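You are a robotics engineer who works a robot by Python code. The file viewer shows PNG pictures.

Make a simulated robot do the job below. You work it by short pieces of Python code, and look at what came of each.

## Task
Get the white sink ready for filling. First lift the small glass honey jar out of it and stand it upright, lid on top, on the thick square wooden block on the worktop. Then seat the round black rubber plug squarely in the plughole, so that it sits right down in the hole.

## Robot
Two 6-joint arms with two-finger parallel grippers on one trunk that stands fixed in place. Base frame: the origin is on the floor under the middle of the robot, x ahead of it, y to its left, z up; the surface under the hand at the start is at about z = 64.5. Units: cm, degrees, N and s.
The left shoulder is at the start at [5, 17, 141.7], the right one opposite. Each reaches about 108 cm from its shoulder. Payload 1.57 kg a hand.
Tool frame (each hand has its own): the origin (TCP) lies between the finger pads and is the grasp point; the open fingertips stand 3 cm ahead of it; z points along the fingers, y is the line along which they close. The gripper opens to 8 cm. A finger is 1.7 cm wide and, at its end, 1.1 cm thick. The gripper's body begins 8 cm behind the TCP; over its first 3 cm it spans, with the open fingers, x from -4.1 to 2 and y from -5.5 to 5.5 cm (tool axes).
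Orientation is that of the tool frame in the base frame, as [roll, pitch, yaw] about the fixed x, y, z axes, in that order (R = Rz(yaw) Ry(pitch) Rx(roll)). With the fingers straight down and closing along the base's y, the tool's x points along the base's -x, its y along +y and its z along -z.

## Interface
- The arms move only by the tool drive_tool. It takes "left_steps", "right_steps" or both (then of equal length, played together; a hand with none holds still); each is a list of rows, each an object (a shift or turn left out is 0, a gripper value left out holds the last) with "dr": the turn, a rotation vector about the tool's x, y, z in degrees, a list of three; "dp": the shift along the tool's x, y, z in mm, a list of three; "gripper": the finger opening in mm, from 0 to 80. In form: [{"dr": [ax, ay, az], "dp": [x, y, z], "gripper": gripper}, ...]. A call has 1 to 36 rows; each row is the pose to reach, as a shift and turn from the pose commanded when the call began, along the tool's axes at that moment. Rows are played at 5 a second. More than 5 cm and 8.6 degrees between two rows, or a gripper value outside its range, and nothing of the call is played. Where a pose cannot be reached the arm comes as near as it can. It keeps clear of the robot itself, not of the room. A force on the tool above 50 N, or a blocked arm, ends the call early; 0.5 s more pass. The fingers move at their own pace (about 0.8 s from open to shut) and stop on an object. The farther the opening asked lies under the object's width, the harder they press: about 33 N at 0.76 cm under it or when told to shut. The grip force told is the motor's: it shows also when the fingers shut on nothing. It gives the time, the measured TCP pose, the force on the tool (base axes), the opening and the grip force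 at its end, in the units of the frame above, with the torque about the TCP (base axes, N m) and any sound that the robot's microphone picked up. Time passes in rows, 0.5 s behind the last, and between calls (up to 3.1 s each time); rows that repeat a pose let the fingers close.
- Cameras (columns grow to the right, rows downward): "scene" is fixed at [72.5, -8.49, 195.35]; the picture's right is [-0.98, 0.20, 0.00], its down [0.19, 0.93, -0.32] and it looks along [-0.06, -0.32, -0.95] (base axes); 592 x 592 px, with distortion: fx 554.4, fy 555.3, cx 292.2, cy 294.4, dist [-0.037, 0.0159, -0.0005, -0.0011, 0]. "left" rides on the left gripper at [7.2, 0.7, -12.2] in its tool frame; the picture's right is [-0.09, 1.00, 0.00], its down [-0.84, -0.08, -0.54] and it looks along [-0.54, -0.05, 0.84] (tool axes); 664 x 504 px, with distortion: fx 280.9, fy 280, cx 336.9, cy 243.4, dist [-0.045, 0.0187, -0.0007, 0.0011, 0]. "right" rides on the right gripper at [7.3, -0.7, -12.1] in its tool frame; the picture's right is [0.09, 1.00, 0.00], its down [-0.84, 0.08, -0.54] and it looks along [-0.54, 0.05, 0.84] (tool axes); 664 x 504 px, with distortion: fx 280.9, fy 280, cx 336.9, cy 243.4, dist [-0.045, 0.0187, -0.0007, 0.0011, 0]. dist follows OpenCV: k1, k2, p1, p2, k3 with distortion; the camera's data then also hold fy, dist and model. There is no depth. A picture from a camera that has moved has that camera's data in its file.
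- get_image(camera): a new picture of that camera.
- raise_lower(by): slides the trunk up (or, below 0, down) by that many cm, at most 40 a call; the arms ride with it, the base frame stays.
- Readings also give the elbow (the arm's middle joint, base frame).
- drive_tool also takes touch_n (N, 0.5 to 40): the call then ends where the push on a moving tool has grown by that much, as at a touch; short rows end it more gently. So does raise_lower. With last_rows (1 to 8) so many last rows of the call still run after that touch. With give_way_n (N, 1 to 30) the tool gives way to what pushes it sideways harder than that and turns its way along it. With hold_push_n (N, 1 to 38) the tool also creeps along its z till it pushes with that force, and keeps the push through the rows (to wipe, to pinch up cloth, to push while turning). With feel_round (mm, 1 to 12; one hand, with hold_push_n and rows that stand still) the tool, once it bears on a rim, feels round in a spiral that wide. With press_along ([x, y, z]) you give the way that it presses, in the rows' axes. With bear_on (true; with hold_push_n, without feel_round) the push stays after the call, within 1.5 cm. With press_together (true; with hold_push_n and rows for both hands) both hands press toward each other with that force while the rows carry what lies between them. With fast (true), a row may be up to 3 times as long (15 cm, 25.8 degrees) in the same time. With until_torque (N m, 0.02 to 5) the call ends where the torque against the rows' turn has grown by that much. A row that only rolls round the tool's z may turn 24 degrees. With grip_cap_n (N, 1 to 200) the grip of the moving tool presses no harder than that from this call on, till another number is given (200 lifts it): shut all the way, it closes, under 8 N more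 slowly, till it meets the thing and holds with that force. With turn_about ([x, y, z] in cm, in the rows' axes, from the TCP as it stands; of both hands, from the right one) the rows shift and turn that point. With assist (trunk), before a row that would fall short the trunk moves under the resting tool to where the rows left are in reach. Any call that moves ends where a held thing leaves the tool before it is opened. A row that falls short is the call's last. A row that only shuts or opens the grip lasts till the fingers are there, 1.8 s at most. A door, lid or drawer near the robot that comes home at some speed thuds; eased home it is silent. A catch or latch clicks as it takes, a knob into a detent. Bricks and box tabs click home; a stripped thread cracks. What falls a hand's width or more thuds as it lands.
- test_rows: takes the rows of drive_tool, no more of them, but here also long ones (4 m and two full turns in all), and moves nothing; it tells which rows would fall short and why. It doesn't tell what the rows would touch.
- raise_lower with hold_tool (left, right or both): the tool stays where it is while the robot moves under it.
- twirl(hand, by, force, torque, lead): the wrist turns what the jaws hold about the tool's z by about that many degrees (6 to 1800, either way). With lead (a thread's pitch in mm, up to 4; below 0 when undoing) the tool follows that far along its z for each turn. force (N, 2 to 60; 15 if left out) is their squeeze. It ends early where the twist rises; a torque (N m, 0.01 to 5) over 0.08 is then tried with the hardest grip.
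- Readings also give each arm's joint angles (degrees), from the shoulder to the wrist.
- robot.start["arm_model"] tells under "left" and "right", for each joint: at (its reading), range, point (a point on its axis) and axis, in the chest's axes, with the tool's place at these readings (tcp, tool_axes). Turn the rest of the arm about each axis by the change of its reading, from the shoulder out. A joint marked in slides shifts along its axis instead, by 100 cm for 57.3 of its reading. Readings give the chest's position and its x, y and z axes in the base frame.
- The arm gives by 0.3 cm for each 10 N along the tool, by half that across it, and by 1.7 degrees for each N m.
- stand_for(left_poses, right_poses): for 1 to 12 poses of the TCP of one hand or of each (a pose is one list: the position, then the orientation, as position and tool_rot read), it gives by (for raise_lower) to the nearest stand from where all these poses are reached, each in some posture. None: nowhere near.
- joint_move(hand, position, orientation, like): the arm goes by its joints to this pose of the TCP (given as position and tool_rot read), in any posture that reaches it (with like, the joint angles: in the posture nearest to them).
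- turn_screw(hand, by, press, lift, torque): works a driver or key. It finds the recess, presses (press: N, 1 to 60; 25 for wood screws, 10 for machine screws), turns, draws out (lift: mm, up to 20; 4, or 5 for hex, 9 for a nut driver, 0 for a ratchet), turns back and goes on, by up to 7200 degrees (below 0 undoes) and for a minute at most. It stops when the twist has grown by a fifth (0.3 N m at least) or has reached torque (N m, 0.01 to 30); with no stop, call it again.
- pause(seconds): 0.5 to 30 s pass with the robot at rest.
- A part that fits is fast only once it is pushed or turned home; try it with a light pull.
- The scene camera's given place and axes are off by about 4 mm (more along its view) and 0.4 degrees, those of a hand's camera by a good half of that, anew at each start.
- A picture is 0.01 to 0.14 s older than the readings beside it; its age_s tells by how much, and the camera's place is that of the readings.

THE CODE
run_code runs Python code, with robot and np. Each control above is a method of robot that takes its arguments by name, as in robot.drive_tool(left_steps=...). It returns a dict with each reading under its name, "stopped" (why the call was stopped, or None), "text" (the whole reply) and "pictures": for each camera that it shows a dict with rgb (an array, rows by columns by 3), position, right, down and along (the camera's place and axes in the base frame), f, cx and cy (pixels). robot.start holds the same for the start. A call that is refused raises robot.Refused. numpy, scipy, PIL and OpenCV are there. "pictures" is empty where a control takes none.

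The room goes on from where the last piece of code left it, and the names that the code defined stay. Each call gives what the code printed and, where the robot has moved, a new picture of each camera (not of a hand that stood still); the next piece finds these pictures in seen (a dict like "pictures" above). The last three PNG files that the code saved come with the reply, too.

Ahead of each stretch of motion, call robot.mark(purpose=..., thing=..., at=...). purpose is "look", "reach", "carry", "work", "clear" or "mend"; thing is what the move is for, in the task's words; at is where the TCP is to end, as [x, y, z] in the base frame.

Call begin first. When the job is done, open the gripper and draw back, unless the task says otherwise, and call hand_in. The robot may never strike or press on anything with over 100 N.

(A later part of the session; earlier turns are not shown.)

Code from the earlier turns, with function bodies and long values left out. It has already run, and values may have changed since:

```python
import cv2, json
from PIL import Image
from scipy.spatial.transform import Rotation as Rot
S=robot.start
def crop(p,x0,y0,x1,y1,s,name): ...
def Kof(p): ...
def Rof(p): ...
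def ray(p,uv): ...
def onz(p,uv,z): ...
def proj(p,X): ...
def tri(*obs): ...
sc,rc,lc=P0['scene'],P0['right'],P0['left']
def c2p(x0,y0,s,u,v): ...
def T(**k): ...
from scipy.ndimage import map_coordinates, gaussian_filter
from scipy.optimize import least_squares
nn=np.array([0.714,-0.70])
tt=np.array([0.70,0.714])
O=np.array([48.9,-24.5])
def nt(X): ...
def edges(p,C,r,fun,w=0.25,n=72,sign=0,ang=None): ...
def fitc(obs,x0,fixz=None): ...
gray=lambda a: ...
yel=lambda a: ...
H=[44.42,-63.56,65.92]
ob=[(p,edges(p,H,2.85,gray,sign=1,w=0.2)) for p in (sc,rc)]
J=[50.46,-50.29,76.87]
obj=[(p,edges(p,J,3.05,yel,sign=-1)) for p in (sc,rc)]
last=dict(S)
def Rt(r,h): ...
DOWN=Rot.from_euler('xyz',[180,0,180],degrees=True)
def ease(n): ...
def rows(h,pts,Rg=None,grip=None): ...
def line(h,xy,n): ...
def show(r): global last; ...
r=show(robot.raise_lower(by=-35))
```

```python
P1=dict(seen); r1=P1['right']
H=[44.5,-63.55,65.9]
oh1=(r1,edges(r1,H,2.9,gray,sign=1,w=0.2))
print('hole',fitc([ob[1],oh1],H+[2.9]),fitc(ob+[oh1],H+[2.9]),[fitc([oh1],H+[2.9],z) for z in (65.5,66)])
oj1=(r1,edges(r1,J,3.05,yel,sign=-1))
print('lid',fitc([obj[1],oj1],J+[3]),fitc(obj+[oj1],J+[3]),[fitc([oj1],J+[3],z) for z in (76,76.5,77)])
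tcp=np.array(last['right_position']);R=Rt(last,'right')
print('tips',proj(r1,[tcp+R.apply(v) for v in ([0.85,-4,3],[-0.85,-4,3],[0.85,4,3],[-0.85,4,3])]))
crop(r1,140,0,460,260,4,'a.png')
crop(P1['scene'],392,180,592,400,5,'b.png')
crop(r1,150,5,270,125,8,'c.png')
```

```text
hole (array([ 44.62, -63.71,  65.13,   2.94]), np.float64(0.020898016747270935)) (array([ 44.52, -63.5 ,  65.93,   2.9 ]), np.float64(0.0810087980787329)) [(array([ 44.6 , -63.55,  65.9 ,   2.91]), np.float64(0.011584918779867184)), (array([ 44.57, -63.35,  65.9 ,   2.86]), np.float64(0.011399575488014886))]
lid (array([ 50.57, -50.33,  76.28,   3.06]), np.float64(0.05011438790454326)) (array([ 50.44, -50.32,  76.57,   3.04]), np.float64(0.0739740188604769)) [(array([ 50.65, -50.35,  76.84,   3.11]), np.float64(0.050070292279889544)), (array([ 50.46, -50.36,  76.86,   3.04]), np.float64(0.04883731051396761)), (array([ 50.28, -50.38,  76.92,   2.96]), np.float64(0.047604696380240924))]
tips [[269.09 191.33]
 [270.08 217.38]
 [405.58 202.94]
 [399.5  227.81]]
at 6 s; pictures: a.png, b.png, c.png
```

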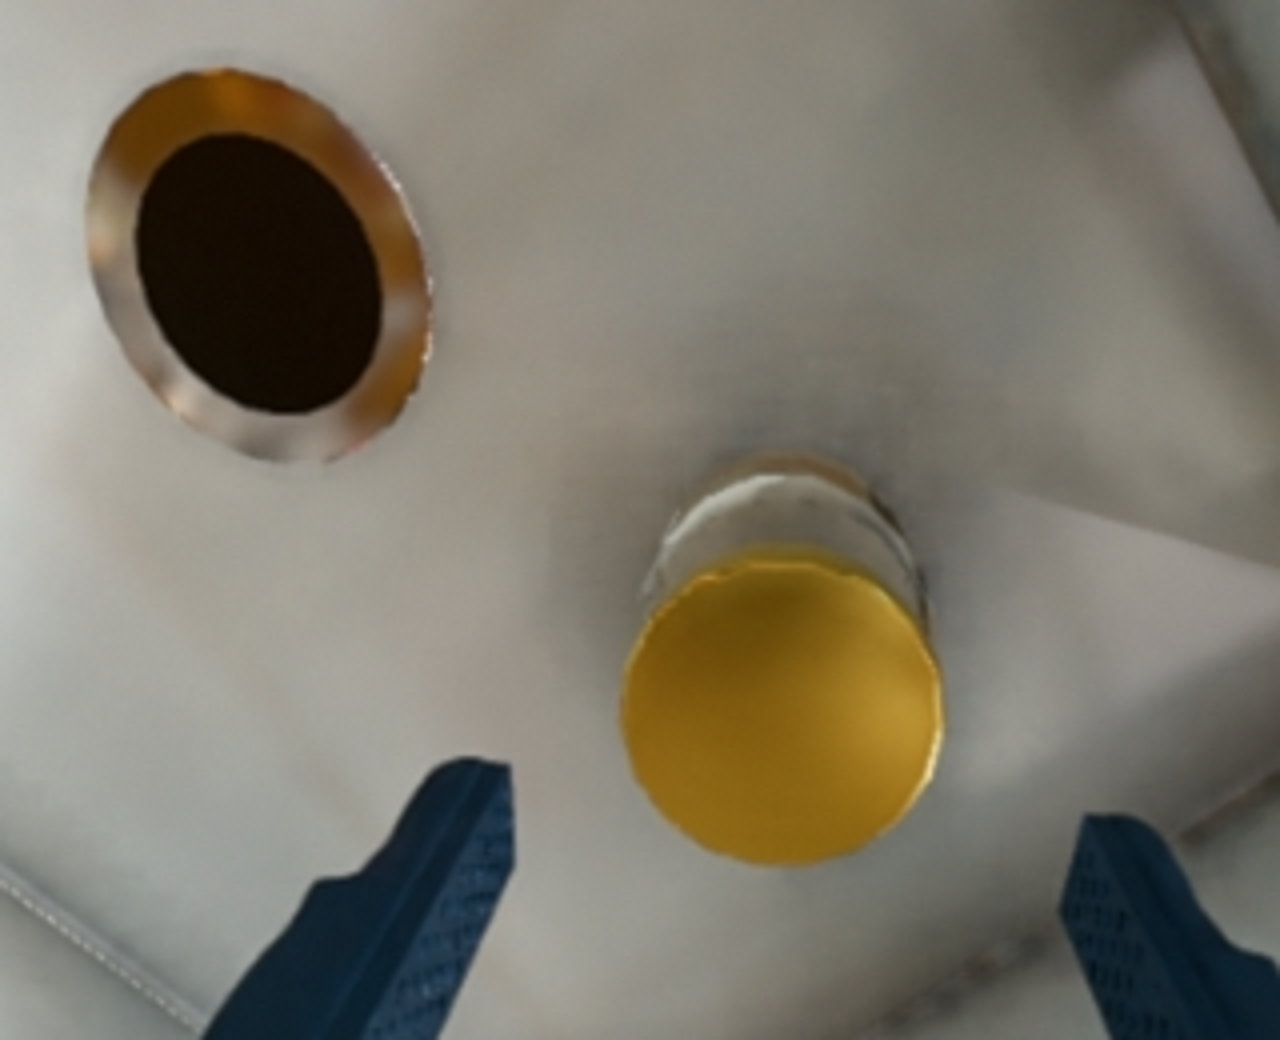

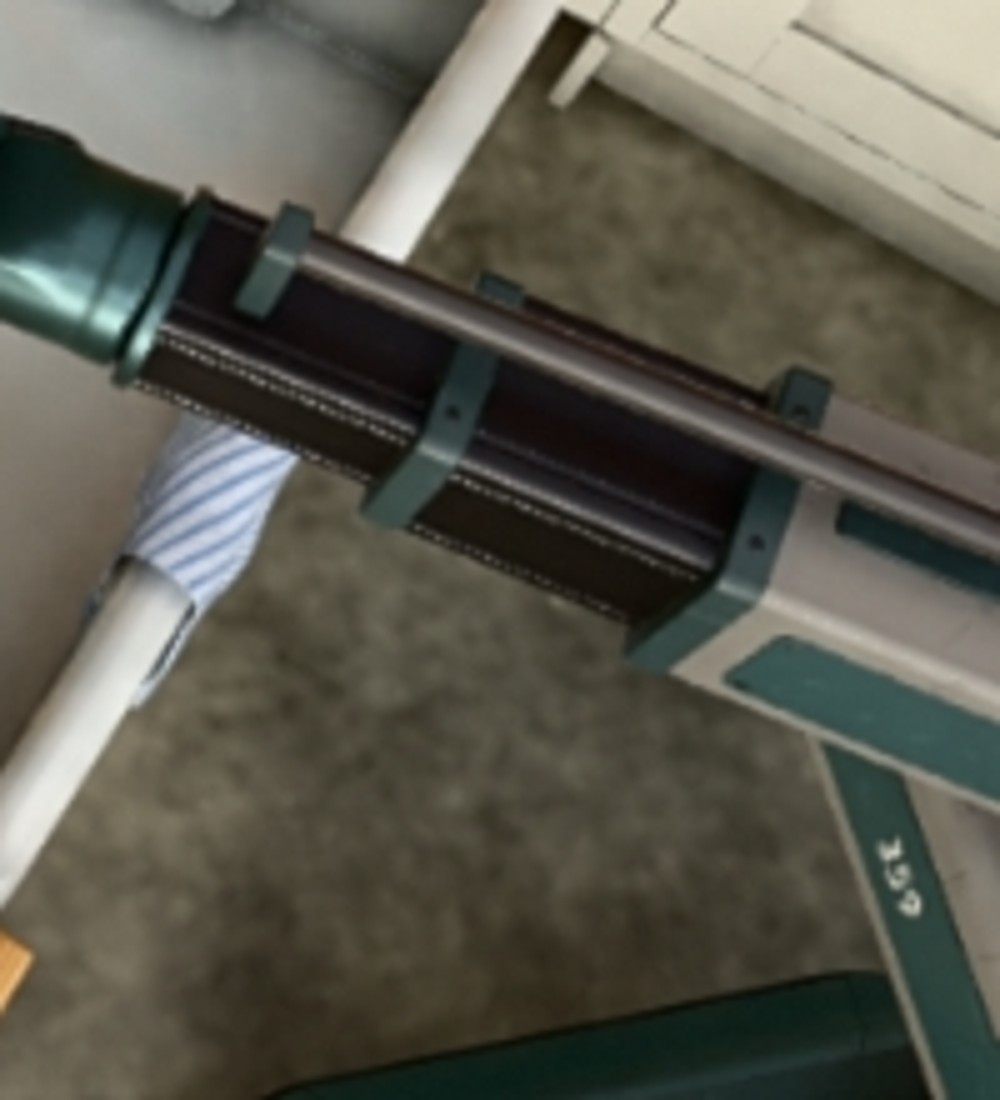

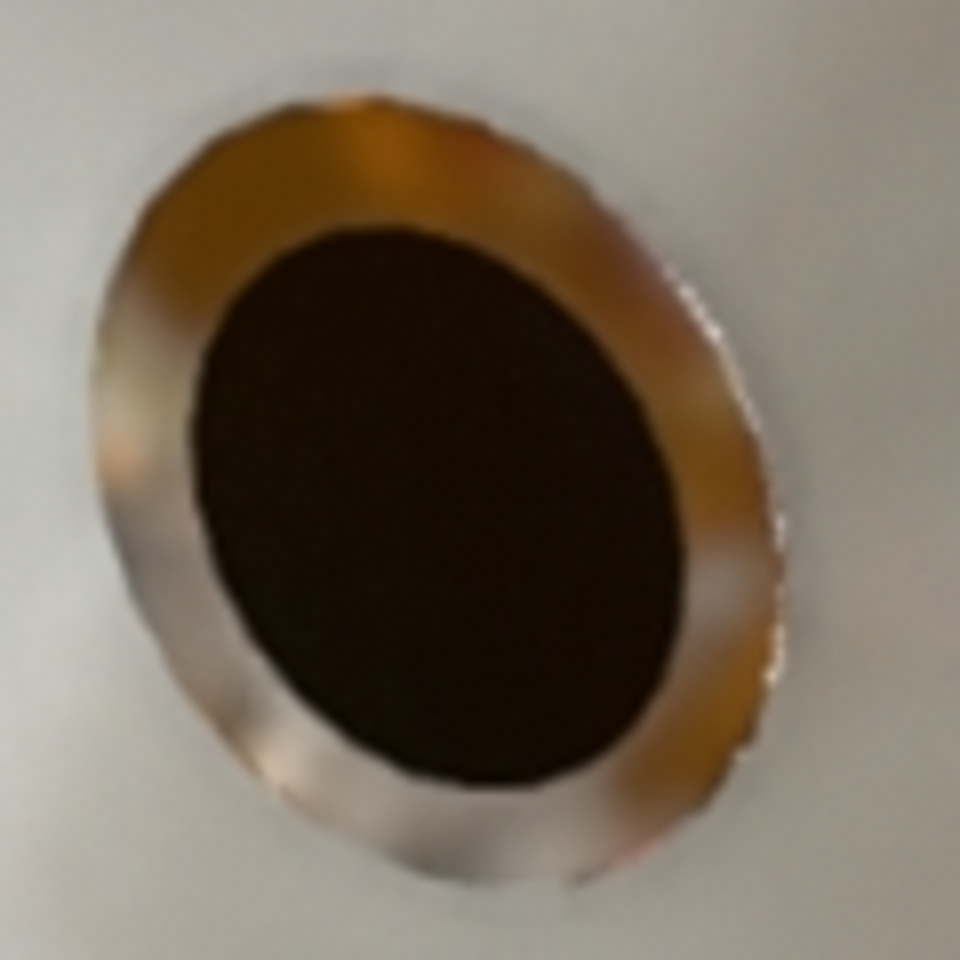

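```python
def sect(p,uv,el,sh=np.array([4.9,-17.0])):
    u=np.array(el[:2])-sh;u/=np.linalg.norm(u);v=np.array([-u[1],u[0]])
    return [(dz,round(float((onz(p,uv,el[2]+dz)[:2]-sh)@v),2),round(float((onz(p,uv,el[2]+dz)[:2]-sh)@u),1)) for dz in (-5,-4,-3,3,4,5)]
for uv in [(250,435),(250,372),(250,218),(385,525),(520,575),(650,672)]:
    print(uv,sect(P1['scene'],c2p(392,180,5,*uv),last['right_elbow']))
r=show(robot.raise_lower(by=-10.8,touch_n=8))
if not r['stopped']:
    r=show(robot.drive_tool(right_steps=[{'gripper':0}],grip_cap_n=25))
```

```text
(250, 435) [(-5, 1.23, 40.6), (-4, 1.72, 40.7), (-3, 2.21, 40.8), (3, 5.12, 41.4), (4, 5.6, 41.5), (5, 6.09, 41.6)]
(250, 372) [(-5, -1.11, 41.5), (-4, -0.6, 41.6), (-3, -0.09, 41.6), (3, 2.97, 42.2), (4, 3.48, 42.3), (5, 3.99, 42.3)]
(250, 218) [(-5, -7.02, 43.6), (-4, -6.45, 43.6), (-3, -5.87, 43.7), (3, -2.43, 44.1), (4, -1.86, 44.2), (5, -1.28, 44.2)]
(385, 525) [(-5, 2.48, 35.0), (-4, 2.95, 35.2), (-3, 3.42, 35.3), (3, 6.25, 36.3), (4, 6.73, 36.4), (5, 7.2, 36.6)]
(520, 575) [(-5, 2.25, 29.9), (-4, 2.72, 30.2), (-3, 3.19, 30.4), (3, 6.04, 31.6), (4, 6.52, 31.8), (5, 6.99, 32.1)]
(650, 672) [(-5, 3.78, 24.6), (-4, 4.24, 24.9), (-3, 4.69, 25.1), (3, 7.44, 26.7), (4, 7.9, 27.0), (5, 8.36, 27.3)]
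{'stopped': None, 'time_s': 13.4, 'right_position': [50.46, -50.23, 73.81], 'right_tool_rot': [-179.9, 0.2, 180.0], 'right_wrist_force': [-0.9, 0.3, 0.0], 'right_ft_torque': [0.02, 0.02, 0.0], 'right_opening': 8.0, 'right_finger_force': 0.1, 'right_elbow': [42.17, -44.43, 96.13], 'left_position': [65.01, 17.06, 73.79], 'left_wrist_force': [0.4, 0.9, -0.4]}
{'stopped': None, 'time_s': 14.6, 'right_position': [50.44, -50.26, 73.82], 'right_tool_rot': [-180.0, 0.1, 180.0], 'right_wrist_force': [0.0, 0.3, 1.6], 'right_ft_torque': [-0.03, -0.04, -0.01], 'right_opening': 6.75, 'right_finger_force': 22.8, 'right_elbow': [42.03, -44.22, 96.17], 'left_position': [65.01, 17.07, 73.8], 'left_wrist_force': [-0.7, -0.7, 0.0]}
at 15 s; pictures: scene, right, left
```

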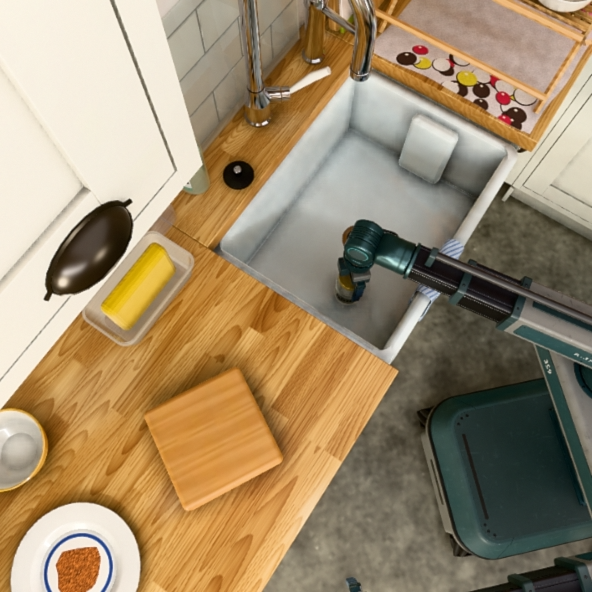

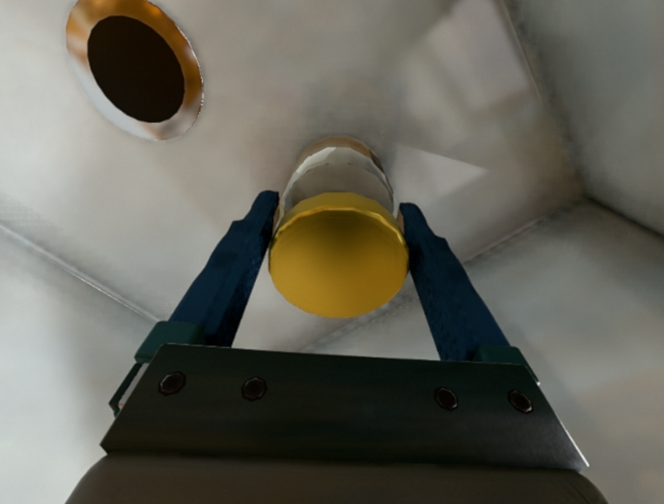

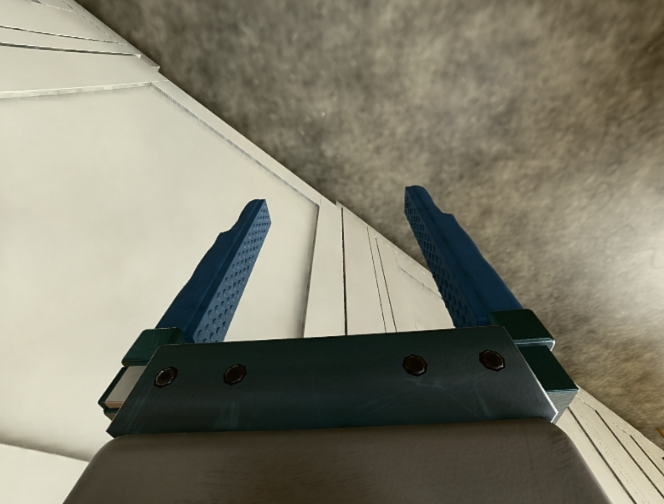

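```python
P2=dict(seen); r2=P2['right']; L2=dict(last)
oh2=(r2,edges(r2,[44.6,-63.7,65.1],2.93,gray,sign=1,w=0.2))
print('hole',fitc([ob[1],oh1,oh2],H+[2.9]),fitc([oh1,oh2],H+[2.9]),[fitc([oh2],H+[2.9],z) for z in (65,65.5)])
robot.mark(purpose='carry',thing='small glass honey jar',at=[84.8,-19.2,103.9])
r=show(robot.raise_lower(by=33.2))
if not r['stopped'] and r['right_opening']>6.4:
    r=show(robot.drive_tool(right_steps=rows('right',line('right',(84.8,-19.2),18),DOWN)))
```

```text
hole (array([ 44.61, -63.74,  65.  ,   2.95]), np.float64(0.03167889754153764)) (array([ 44.61, -63.83,  64.82,   2.98]), np.float64(0.022222731023298418)) [(array([ 44.57, -63.71,  65.97,   2.97]), np.float64(0.010906210984455753)), (array([ 44.54, -63.41,  65.9 ,   2.9 ]), np.float64(0.010646268962299416))]
{'stopped': None, 'time_s': 18.9, 'right_position': [50.44, -50.32, 106.93], 'right_tool_rot': [-180.0, 0.0, 180.0], 'right_wrist_force': [-1.1, -0.3, -3.8], 'right_ft_torque': [0.04, 0.05, -0.04], 'right_opening': 6.75, 'right_finger_force': 23.2, 'right_elbow': [41.96, -44.25, 129.36], 'left_position': [65.19, 16.95, 106.96], 'left_wrist_force': [-0.5, -0.9, -0.6]}
{'stopped': None, 'time_s': 22.8, 'right_position': [84.72, -19.04, 106.8], 'right_tool_rot': [-180.0, 0.0, 180.0], 'right_wrist_force': [-0.6, -0.5, -3.1], 'right_ft_torque': [-0.01, 0.03, -0.01], 'right_opening': 6.75, 'right_finger_force': 23.2, 'right_elbow': [74.29, -18.71, 129.2], 'left_position': [65.08, 17.12, 106.92], 'left_wrist_force': [0.4, 0.0, 0.4]}
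at 23 s; pictures: scene, right, left
```

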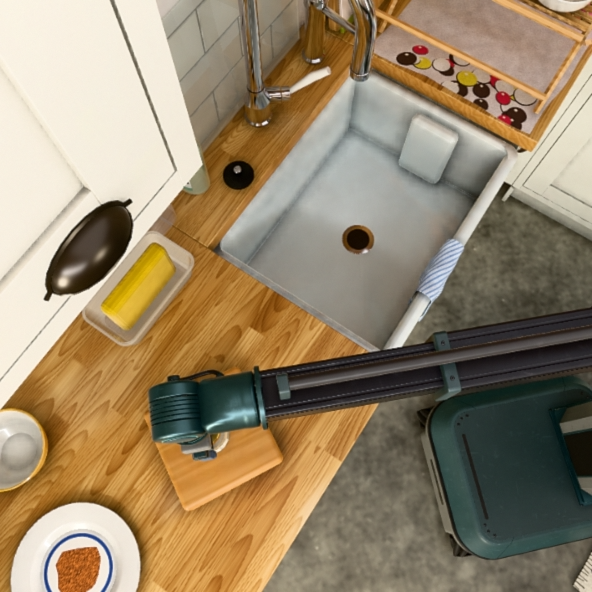

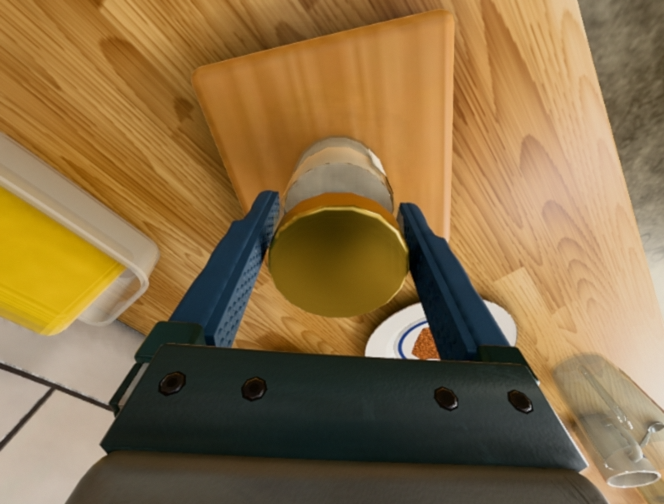

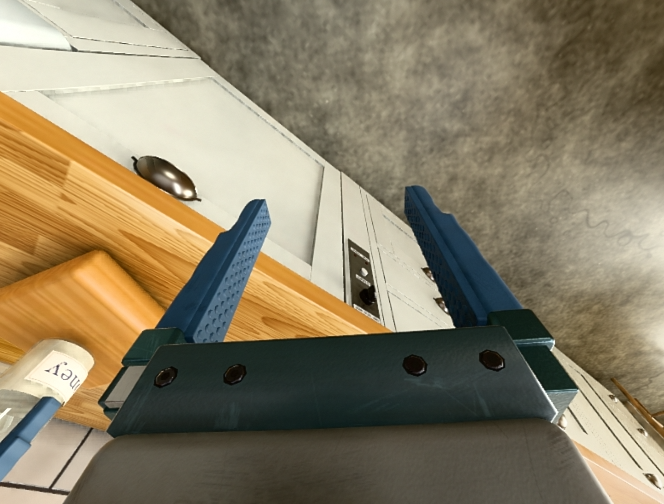

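```python
P3=dict(seen)
r=show(robot.raise_lower(by=-4.2,touch_n=3.5)); print(r['text'])
```

```text
{'stopped': 'the force on the tool changed by as much as was asked; the commanded pose is now the measured one', 'time_s': 24.8, 'right_position': [84.78, -19.09, 105.17], 'right_tool_rot': [-180.0, 0.0, 180.0], 'right_wrist_force': [0.1, -0.3, -4.4], 'right_ft_torque': [0.0, 0.02, 0.01], 'right_opening': 6.75, 'right_finger_force': 22.1, 'right_elbow': [74.62, -18.82, 127.6], 'left_position': [65.25, 17.21, 105.23], 'left_wrist_force': [0.2, 0.4, -0.1]}
time_s: 24.8
left_position: [65.25, 17.21, 105.23]
left_tool_rot: [179.9, -0.2, -180.0]
left_wrist_force: [0.2, 0.4, -0.1]
left_ft_torque: [0.02, 0.02, 0.03]
left_opening: 8.01
left_finger_force: 0.1
left_joint angles: [0.1, 0.0, 4.0, 7.5, -0.1, -90.0, -0.1]
left_elbow: [54.98, 17.0, 127.58]
right_position: [84.78, -19.09, 105.17]
right_tool_rot: [-180.0, 0.0, 180.0]
right_wrist_force: [0.1, -0.3, -4.4]
right_ft_torque: [0.0, 0.02, 0.01]
right_opening: 6.75
right_finger_force: 22.1
right_joint angles: [1.4, 0.0, 11.5, 11.2, 0.0, -89.9, -1.4]
right_elbow: [74.62, -18.82, 127.6]
trunk travel left (down, up): [-78.0, 19.0]
chest position: [0.29, -0.05, 127.43]
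chest axes: [[1.0, 0.0, -0.0024], [0.0, 1.0, 0.0002], [0.0024, -0.0002, 1.0]]
stopped: the force on the tool changed by as much as was asked; the commanded pose is now the measured one
at 25 s; pictures: scene, right, left
```

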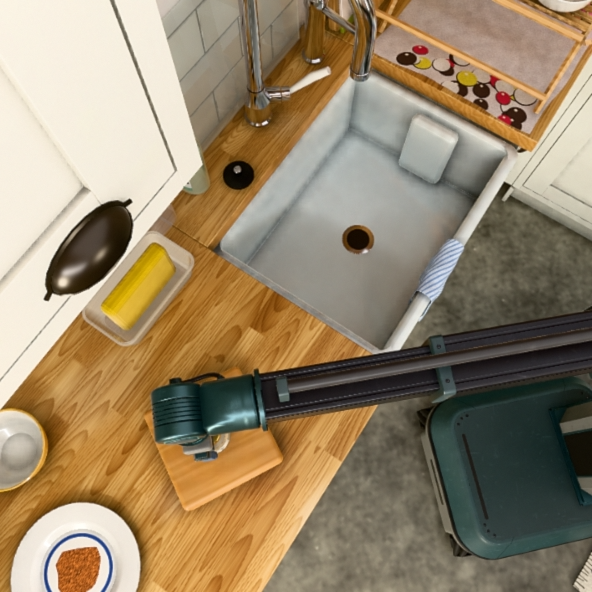

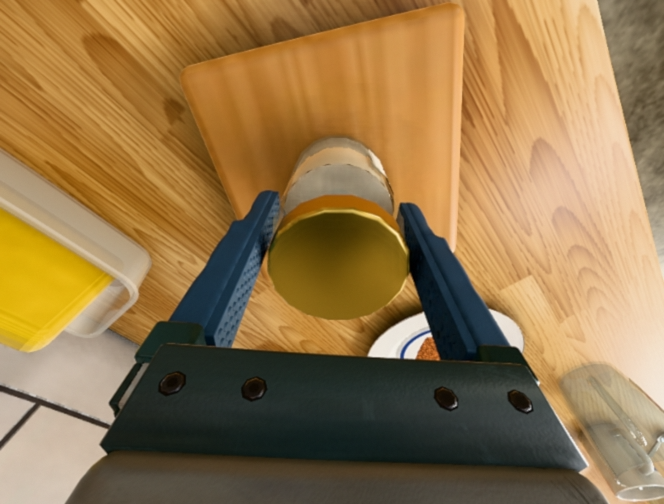

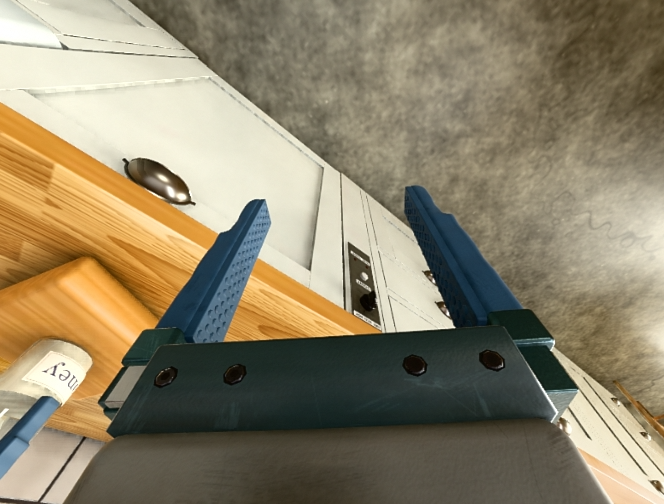

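```python
P4=dict(seen); r3=P3['right']; r4=P4['right']
for p,t in ((r2,[50.44,-50.26,73.82]),(r3,[84.72,-19.04,106.8]),(r4,[84.78,-19.09,105.17])):
    t=np.array(t);C=t+[0.05,0,2.5]
    e=edges(p,C,3.05,gray,w=0.12,ang=np.linspace(-0.9,0.9,20)); print(e.mean(0))
a=np.hstack([p['rgb'][120:340,250:430] for p in (r2,r3,r4)]);Image.fromarray(a).resize((1620,660),Image.BICUBIC).save('a.png')
a=np.hstack([p['left']['rgb'][240:440,0:170] for p in (P3,P4)]);Image.fromarray(a).resize((1700,1000),Image.BICUBIC).save('b.png')
# plane sweep on block top between scene and hand cameras
def ortho(p,z,xr,yr,st=0.1):
    xs=np.arange(*xr,st);ys=np.arange(*yr,st);X,Y=np.meshgrid(xs,ys)
    uv=proj(p,np.c_[X.ravel(),Y.ravel(),np.full(X.size,z)]).reshape(X.shape+(2,)).astype(np.float32)
    return cv2.remap(p['rgb'],uv[...,0],uv[...,1],cv2.INTER_CUBIC)
a=np.vstack([np.hstack([ortho(p,z,(70,100),(-34,-4)) for p in (sc,lc,r3,r4)]) for z in (95,96,96.5)]);Image.fromarray(a).save('c.png')
```

```text
[329.78 310.44]
[329.86 306.14]
[327.37 307.97]
at 25 s; pictures: a.png, b.png, c.png
```

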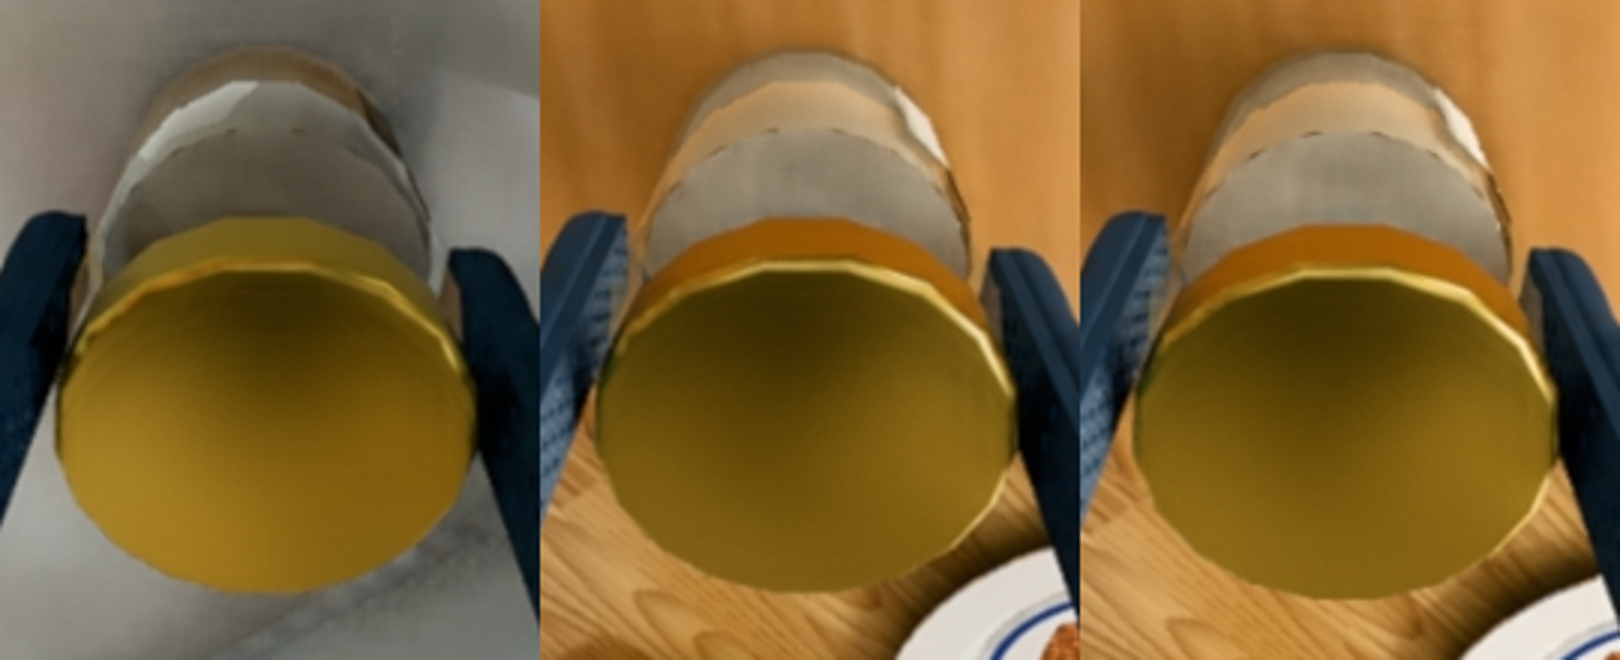

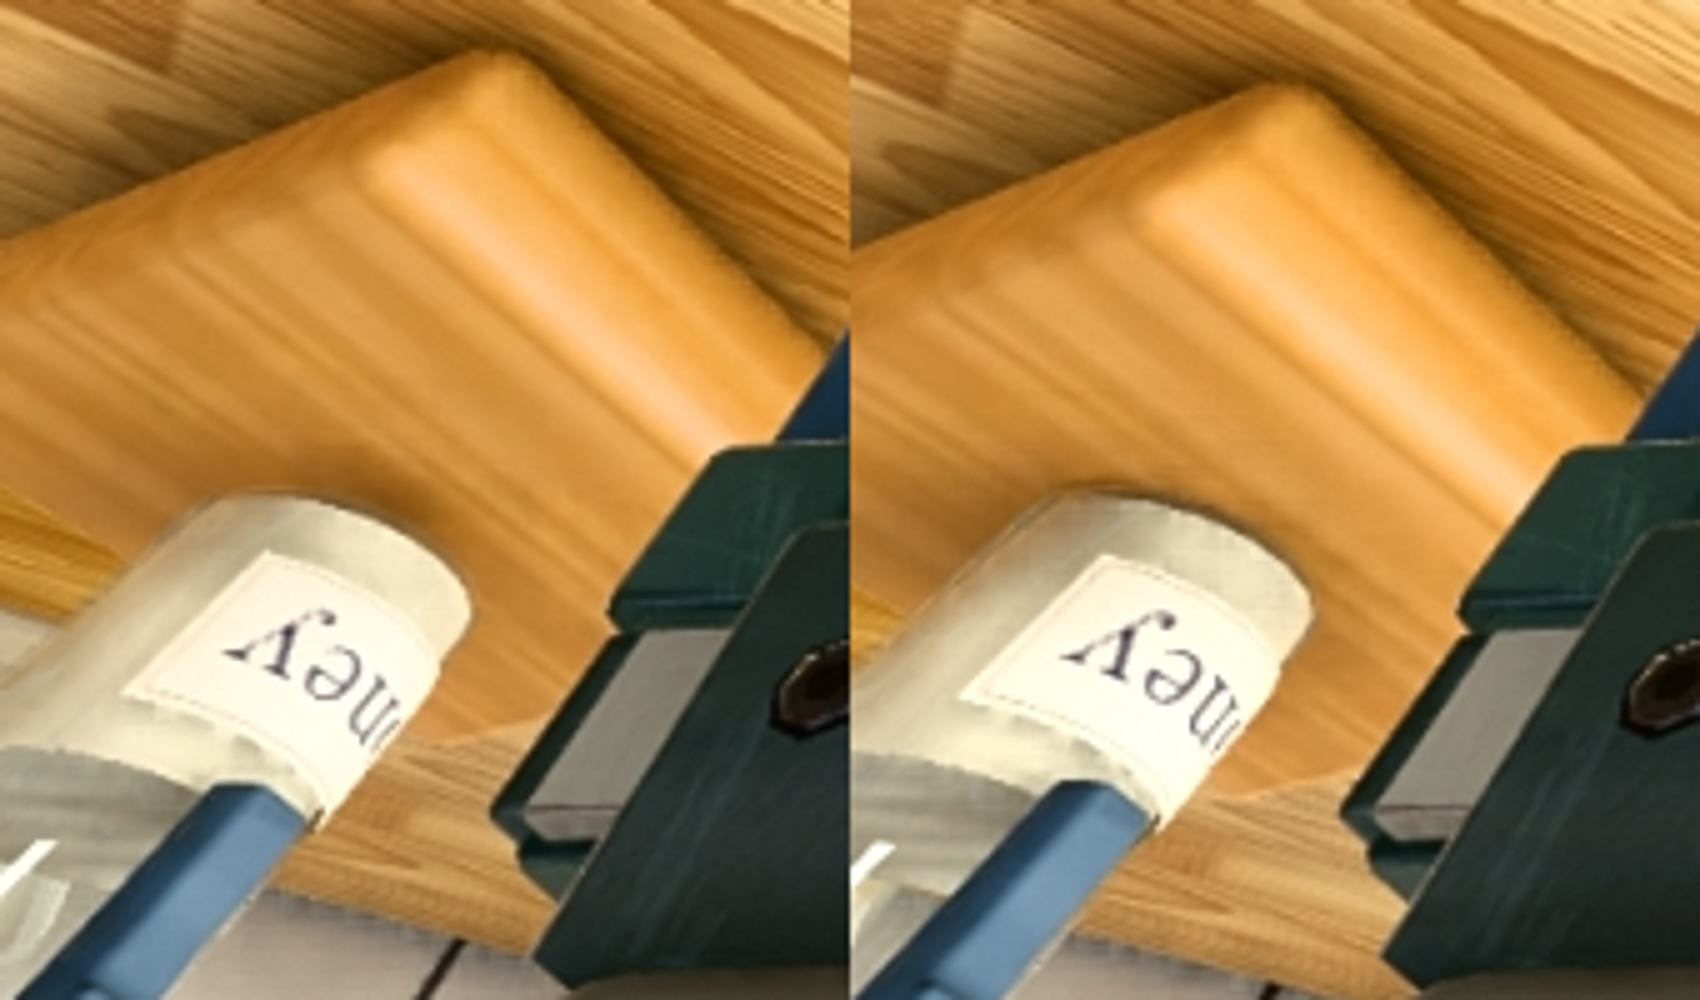

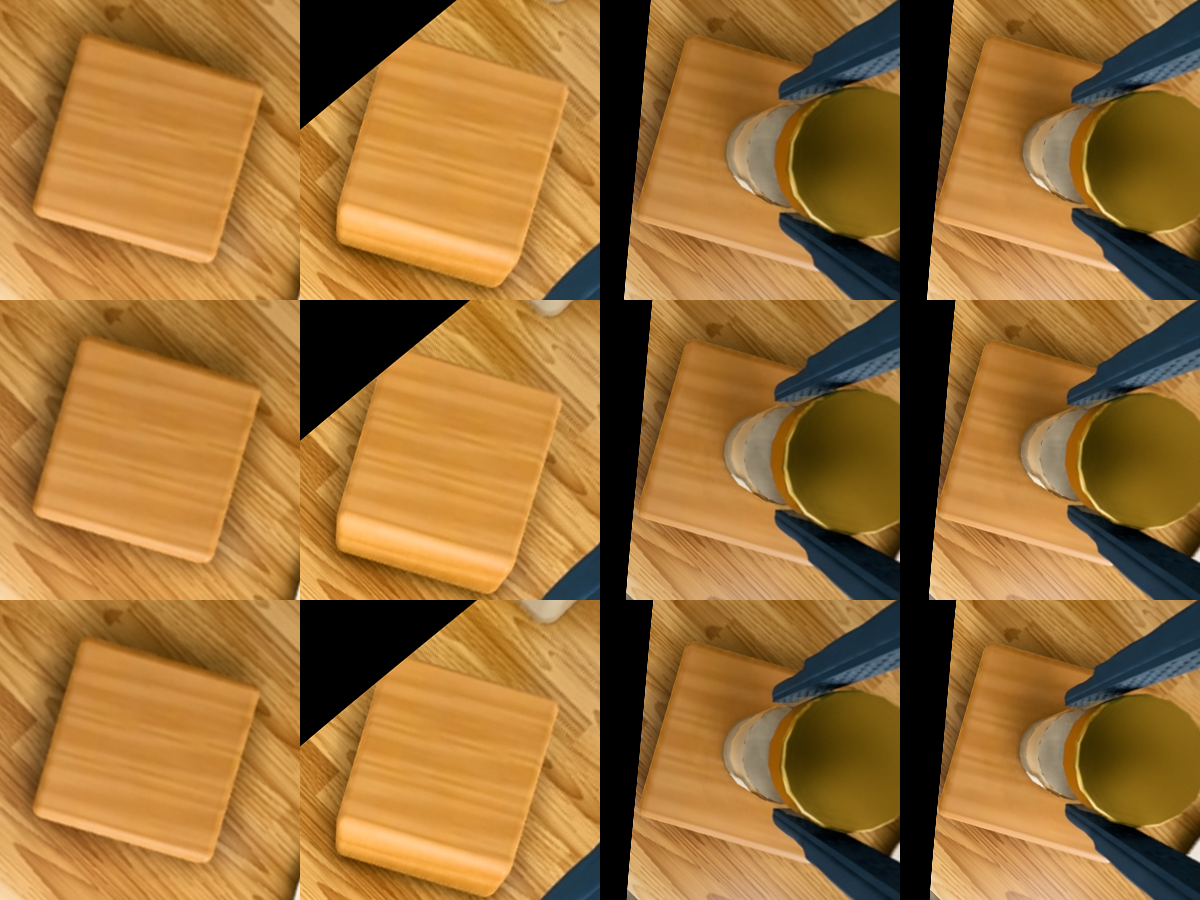

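```python
try:
    r=show(robot.raise_lower(by=-0.25))
except robot.Refused as e: print('refused',e)
```

```text
{'stopped': None, 'time_s': 25.3, 'right_position': [84.62, -19.12, 105.12], 'right_tool_rot': [-179.9, 0.3, 180.0], 'right_wrist_force': [0.0, -0.6, 0.2], 'right_ft_torque': [-0.01, -0.04, 0.02], 'right_opening': 6.75, 'right_finger_force': 23.1, 'right_elbow': [74.39, -18.77, 127.3], 'left_position': [65.03, 17.07, 105.06], 'left_wrist_force': [-0.2, -0.5, -1.1]}
at 25 s; pictures: scene
```

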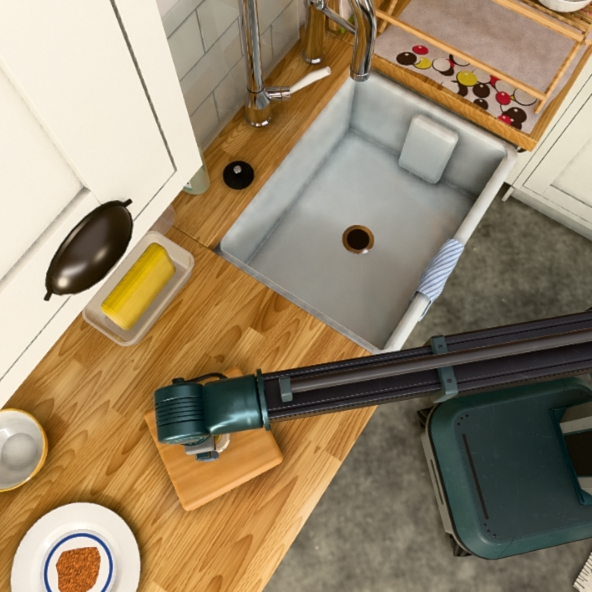

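```python
X,e=tri((sc,(359.5,75)),(rc,(28,270)));print(X,e,nt(X))
for z in (112,116,120,125,130): print(z,proj(rc,onz(sc,(359.5,75),z)))
crop(rc,0,100,300,400,4,'a.png')
crop(sc,220,0,400,140,6,'b.png')
```

```text
[ 49.   -69.11 120.55] [0.09, 0.09] [ 31.3  -31.78 120.55]
112 [[ 16.23 159.73]]
116 [[ 18.91 202.51]]
120 [[ 22.28 259.95]]
125 [[ 28.09 367.33]]
130 [[ 29.69 565.9 ]]
at 25 s; pictures: a.png, b.png
```

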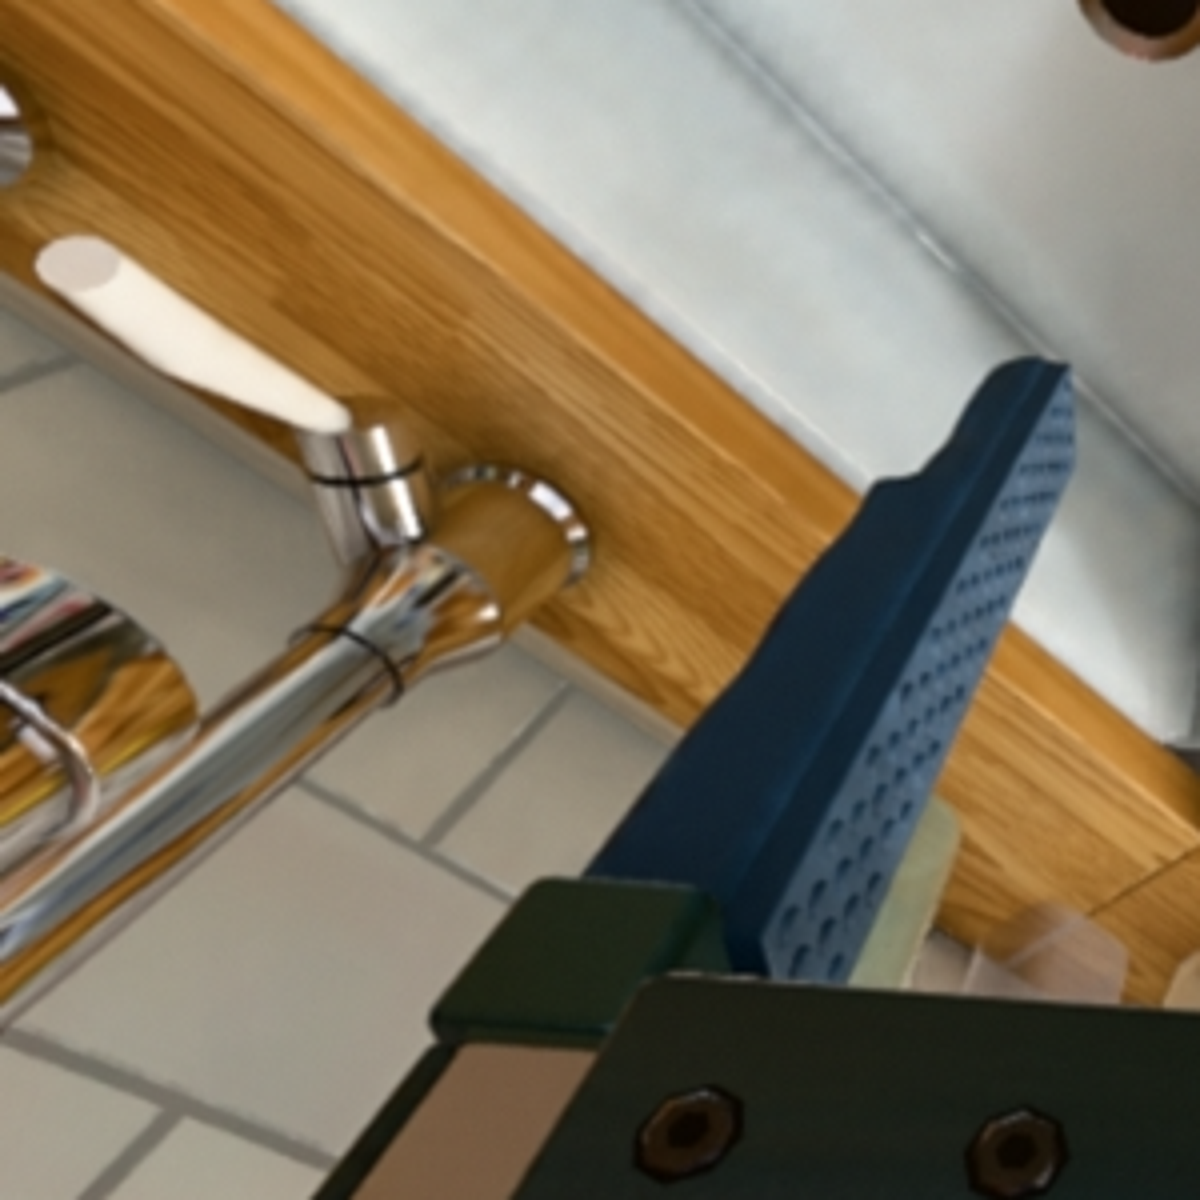

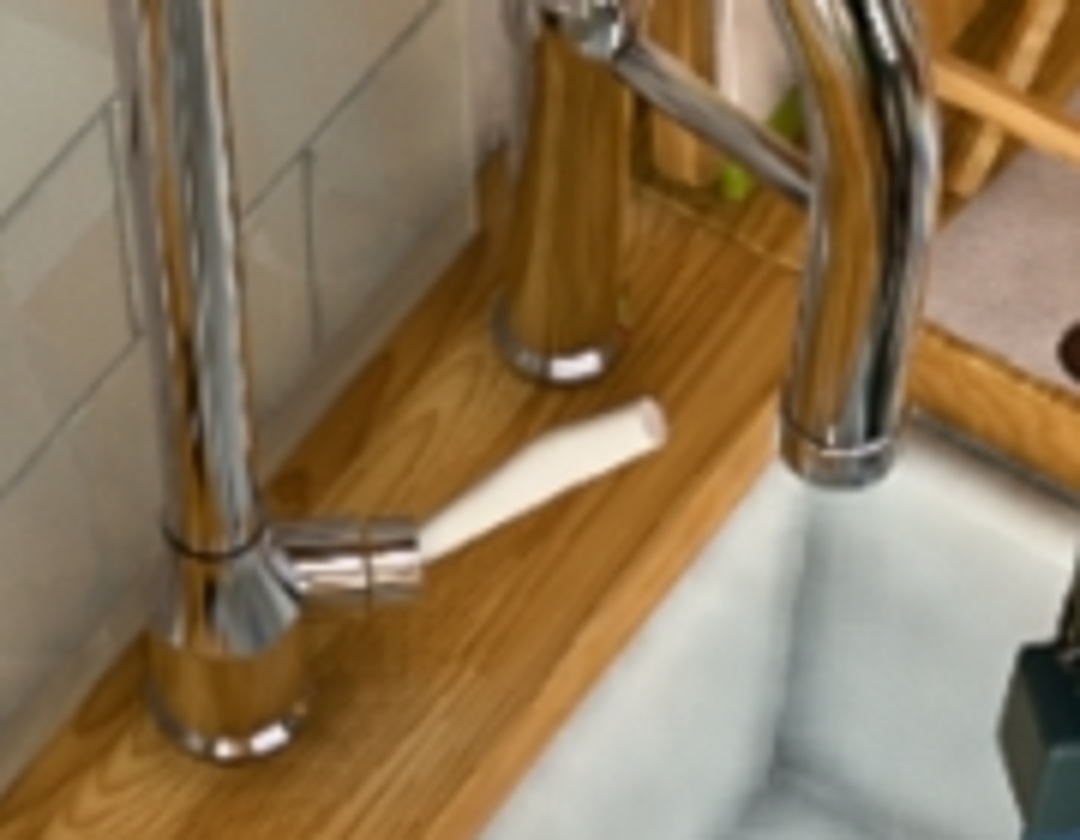

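```python
def path(ctrl,n,z):
    from scipy.interpolate import BSpline
    c=np.array(ctrl,float);k=min(3,len(c)-1);t=np.r_[[0]*k,np.linspace(0,1,len(c)-k+1),[1]*k]
    q=BSpline(t,c,k)(np.linspace(0,1,400));s=np.r_[0,np.cumsum(np.linalg.norm(np.diff(q,axis=0),axis=1))]
    return [np.array([np.interp(e*s[-1],s,q[:,0]),np.interp(e*s[-1],s,q[:,1]),z]) for e in ease(n)]
robot.mark(purpose='clear',thing='small glass honey jar',at=[84.6,-19.1,105.1])
r=show(robot.drive_tool(right_steps=[{'gripper':80}]))
p=last['right_position']
pts=path([p[:2],(80,p[1]),(76,p[1]),(71,-22),(66,-42),(66.5,-57.5)],18,p[2])
print(np.array(pts)[:7])
rw=rows('right',pts,DOWN);T(right_steps=rw)
robot.mark(purpose='reach',thing='round black rubber plug',at=[71.6,-71.6,96.5])
if last['right_opening']>7.9: r=show(robot.drive_tool(right_steps=rw))
```

```text
{'stopped': None, 'time_s': 26.7, 'right_position': [84.67, -19.08, 105.14], 'right_tool_rot': [179.9, 0.1, -180.0], 'right_wrist_force': [-0.2, 0.3, 0.0], 'right_ft_torque': [0.03, 0.01, 0.01], 'right_opening': 7.97, 'right_finger_force': 0.0, 'right_elbow': [74.92, -18.89, 127.35], 'left_position': [65.06, 17.08, 105.08], 'left_wrist_force': [-0.7, -0.1, 0.2]}
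[[ 84.23 -19.08 105.14]
 [ 82.98 -19.08 105.14]
 [ 81.02 -19.09 105.14]
 [ 78.45 -19.2  105.14]
 [ 75.45 -19.79 105.14]
 [ 72.81 -21.99 105.14]
 [ 71.05 -25.33 105.14]]
every row is in reach
{'stopped': None, 'time_s': 28.6, 'right_position': [71.45, -24.27, 105.11], 'right_tool_rot': [179.9, 0.1, -180.0], 'right_wrist_force': [0.0, 0.2, 0.1], 'right_ft_torque': [0.0, 0.01, -0.03], 'right_opening': 7.97, 'right_finger_force': 0.1, 'right_elbow': [60.96, -23.23, 127.3], 'left_position': [65.08, 17.1, 105.06], 'left_wrist_force': [0.3, 0.0, 0.0]}
at 29 s; pictures: scene, right
```

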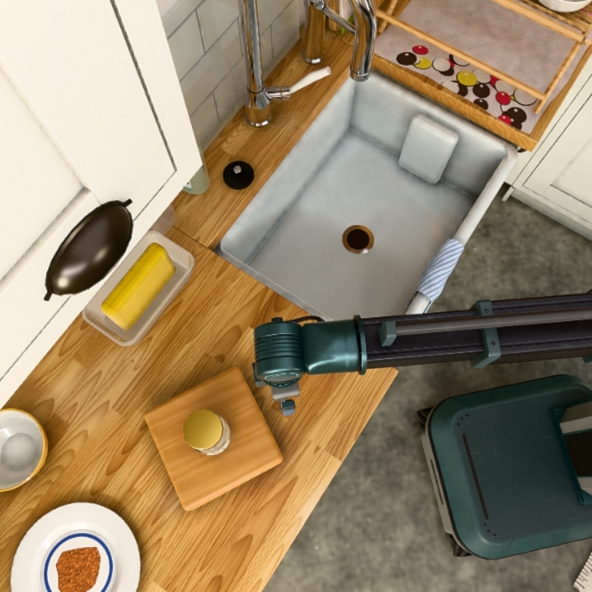

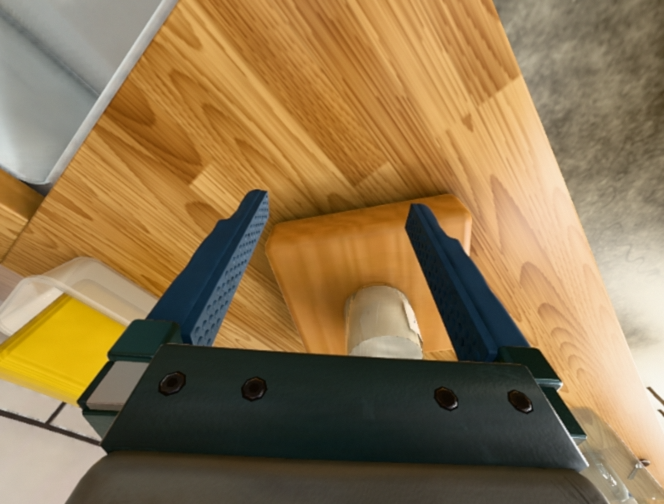

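```python
print(r['text']); print(len(rw),rw[-1],np.array(pts)[6:])
```

```text
time_s: 28.6
left_position: [65.08, 17.1, 105.06]
left_tool_rot: [179.9, -0.1, -180.0]
left_wrist_force: [0.3, 0.0, 0.0]
left_ft_torque: [0.01, -0.02, 0.0]
left_opening: 8.01
left_finger_force: 0.0
left_joint angles: [0.1, 0.0, 4.0, 7.4, -0.1, -90.0, -0.1]
left_elbow: [54.94, 17.03, 127.55]
right_position: [71.45, -24.27, 105.11]
right_tool_rot: [179.9, 0.1, -180.0]
right_wrist_force: [0.0, 0.2, 0.1]
right_ft_torque: [0.0, 0.01, -0.03]
right_opening: 7.97
right_finger_force: 0.1
right_joint angles: [6.3, 0.0, 7.8, 7.4, 0.0, -89.8, -6.3]
right_elbow: [60.96, -23.23, 127.3]
right hand out of reach, approached as far as the arm can: row 7 (row 7: the arm can't take that pose from this posture; short by 1.0 cm and 0.0 degrees)
right joints allow a turn about the tool's z of: [170.0, -160.0]
trunk travel left (down, up): [-77.8, 19.2]
chest position: [0.12, 0.01, 127.23]
chest axes: [[1.0, 0.0, -0.0015], [0.0, 1.0, 0.0001], [0.0015, -0.0001, 1.0]]
18 {'dp': [181.69972325514442, -384.1988613407954, -0.9876808392512116], 'dr': [0.09999997461520493, 0.09999997461521117, 8.726646261375449e-05]} [[ 71.05 -25.33 105.14]
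 [ 69.7  -29.08 105.14]
 [ 68.61 -33.02 105.14]
 [ 67.78 -37.03 105.14]
 [ 67.18 -40.97 105.14]
 [ 66.79 -44.73 105.14]
 [ 66.56 -48.21 105.14]
 [ 66.46 -51.28 105.14]
 [ 66.44 -53.85 105.14]
 [ 66.46 -55.81 105.14]
 [ 66.49 -57.06 105.14]
 [ 66.5  -57.5  105.14]]
at 29 s; pictures: none, as the robot has not moved
```

```python
def show(r):
    global last
    last={**last,**r}
    print({k:r.get(k) for k in ('stopped','time_s','right_position','right_tool_rot','right_wrist_force','right_ft_torque','right_opening','right_finger_force','right_elbow','left_position')})
    for l in r['text'].splitlines():
        if not l.startswith(('left_','right_','time_s','chest','trunk')): print('  >>',l)
    return r
rw=rows('right',line('right',(66.5,-57.5),16),DOWN);T(right_steps=rw)
r=show(robot.drive_tool(right_steps=rw))
```

```text
right hand would fall short: row 12, 13, 14, 15, 16 (row 12: the arm can't take that pose from this posture; short by 0.9 cm and 0.0 degrees; no clear posture reaches the last pose from here; with assist the robot looks for a place from which the rows are in reach)
{'stopped': None, 'time_s': 31.0, 'right_position': [68.62, -44.06, 105.12], 'right_tool_rot': [179.8, 0.1, -180.0], 'right_wrist_force': [-0.2, -0.8, 0.0], 'right_ft_torque': [-0.03, 0.01, 0.0], 'right_opening': 7.97, 'right_finger_force': 0.0, 'right_elbow': [59.22, -40.23, 127.28], 'left_position': [65.07, 17.08, 105.06]}
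  >> right hand out of reach, approached as far as the arm can: row 10 (row 10: the arm can't take that pose from this posture; short by 3.1 cm and 0.0 degrees)
  >> right joints allow a turn about the tool's z of: [190.0, -150.0]
at 31 s; pictures: scene, right
```

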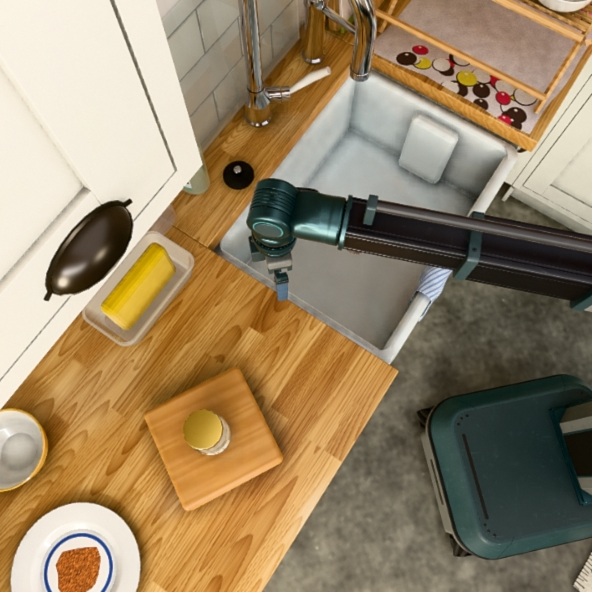

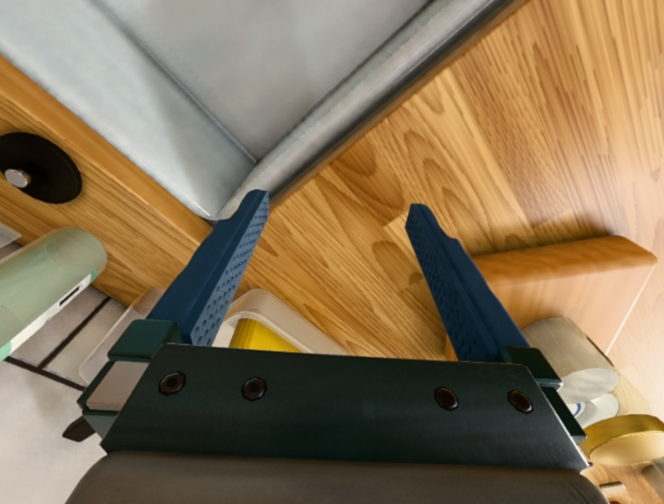

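```python
P5=dict(seen)
def ok(rw):
    return robot.test_rows(right_steps=rw)['text'].startswith('every row')
p=np.array(last['right_position'])
for xy in [(68.5,-45),(67.5,-51),(66.5,-57.5),(71.6,-71.6),(50,-50)]:
    s=''
    for dz in np.arange(-0.8,0.81,0.1):
        s+='#' if ok(rows('right',[np.array([xy[0],xy[1],p[2]+dz])],None)) else '.'
    print(xy,s)
crop(P5['right'],0,110,130,380,4,'a.png')
crop(P5['right'],0,120,100,220,9,'b.png')
```

```text
(68.5, -45) ......#####......
(67.5, -51) .....#####.......
(66.5, -57.5) ......#####......
(71.6, -71.6) ......#####......
(50, -50) ......#####......
at 31 s; pictures: scene, a.png, b.png
```

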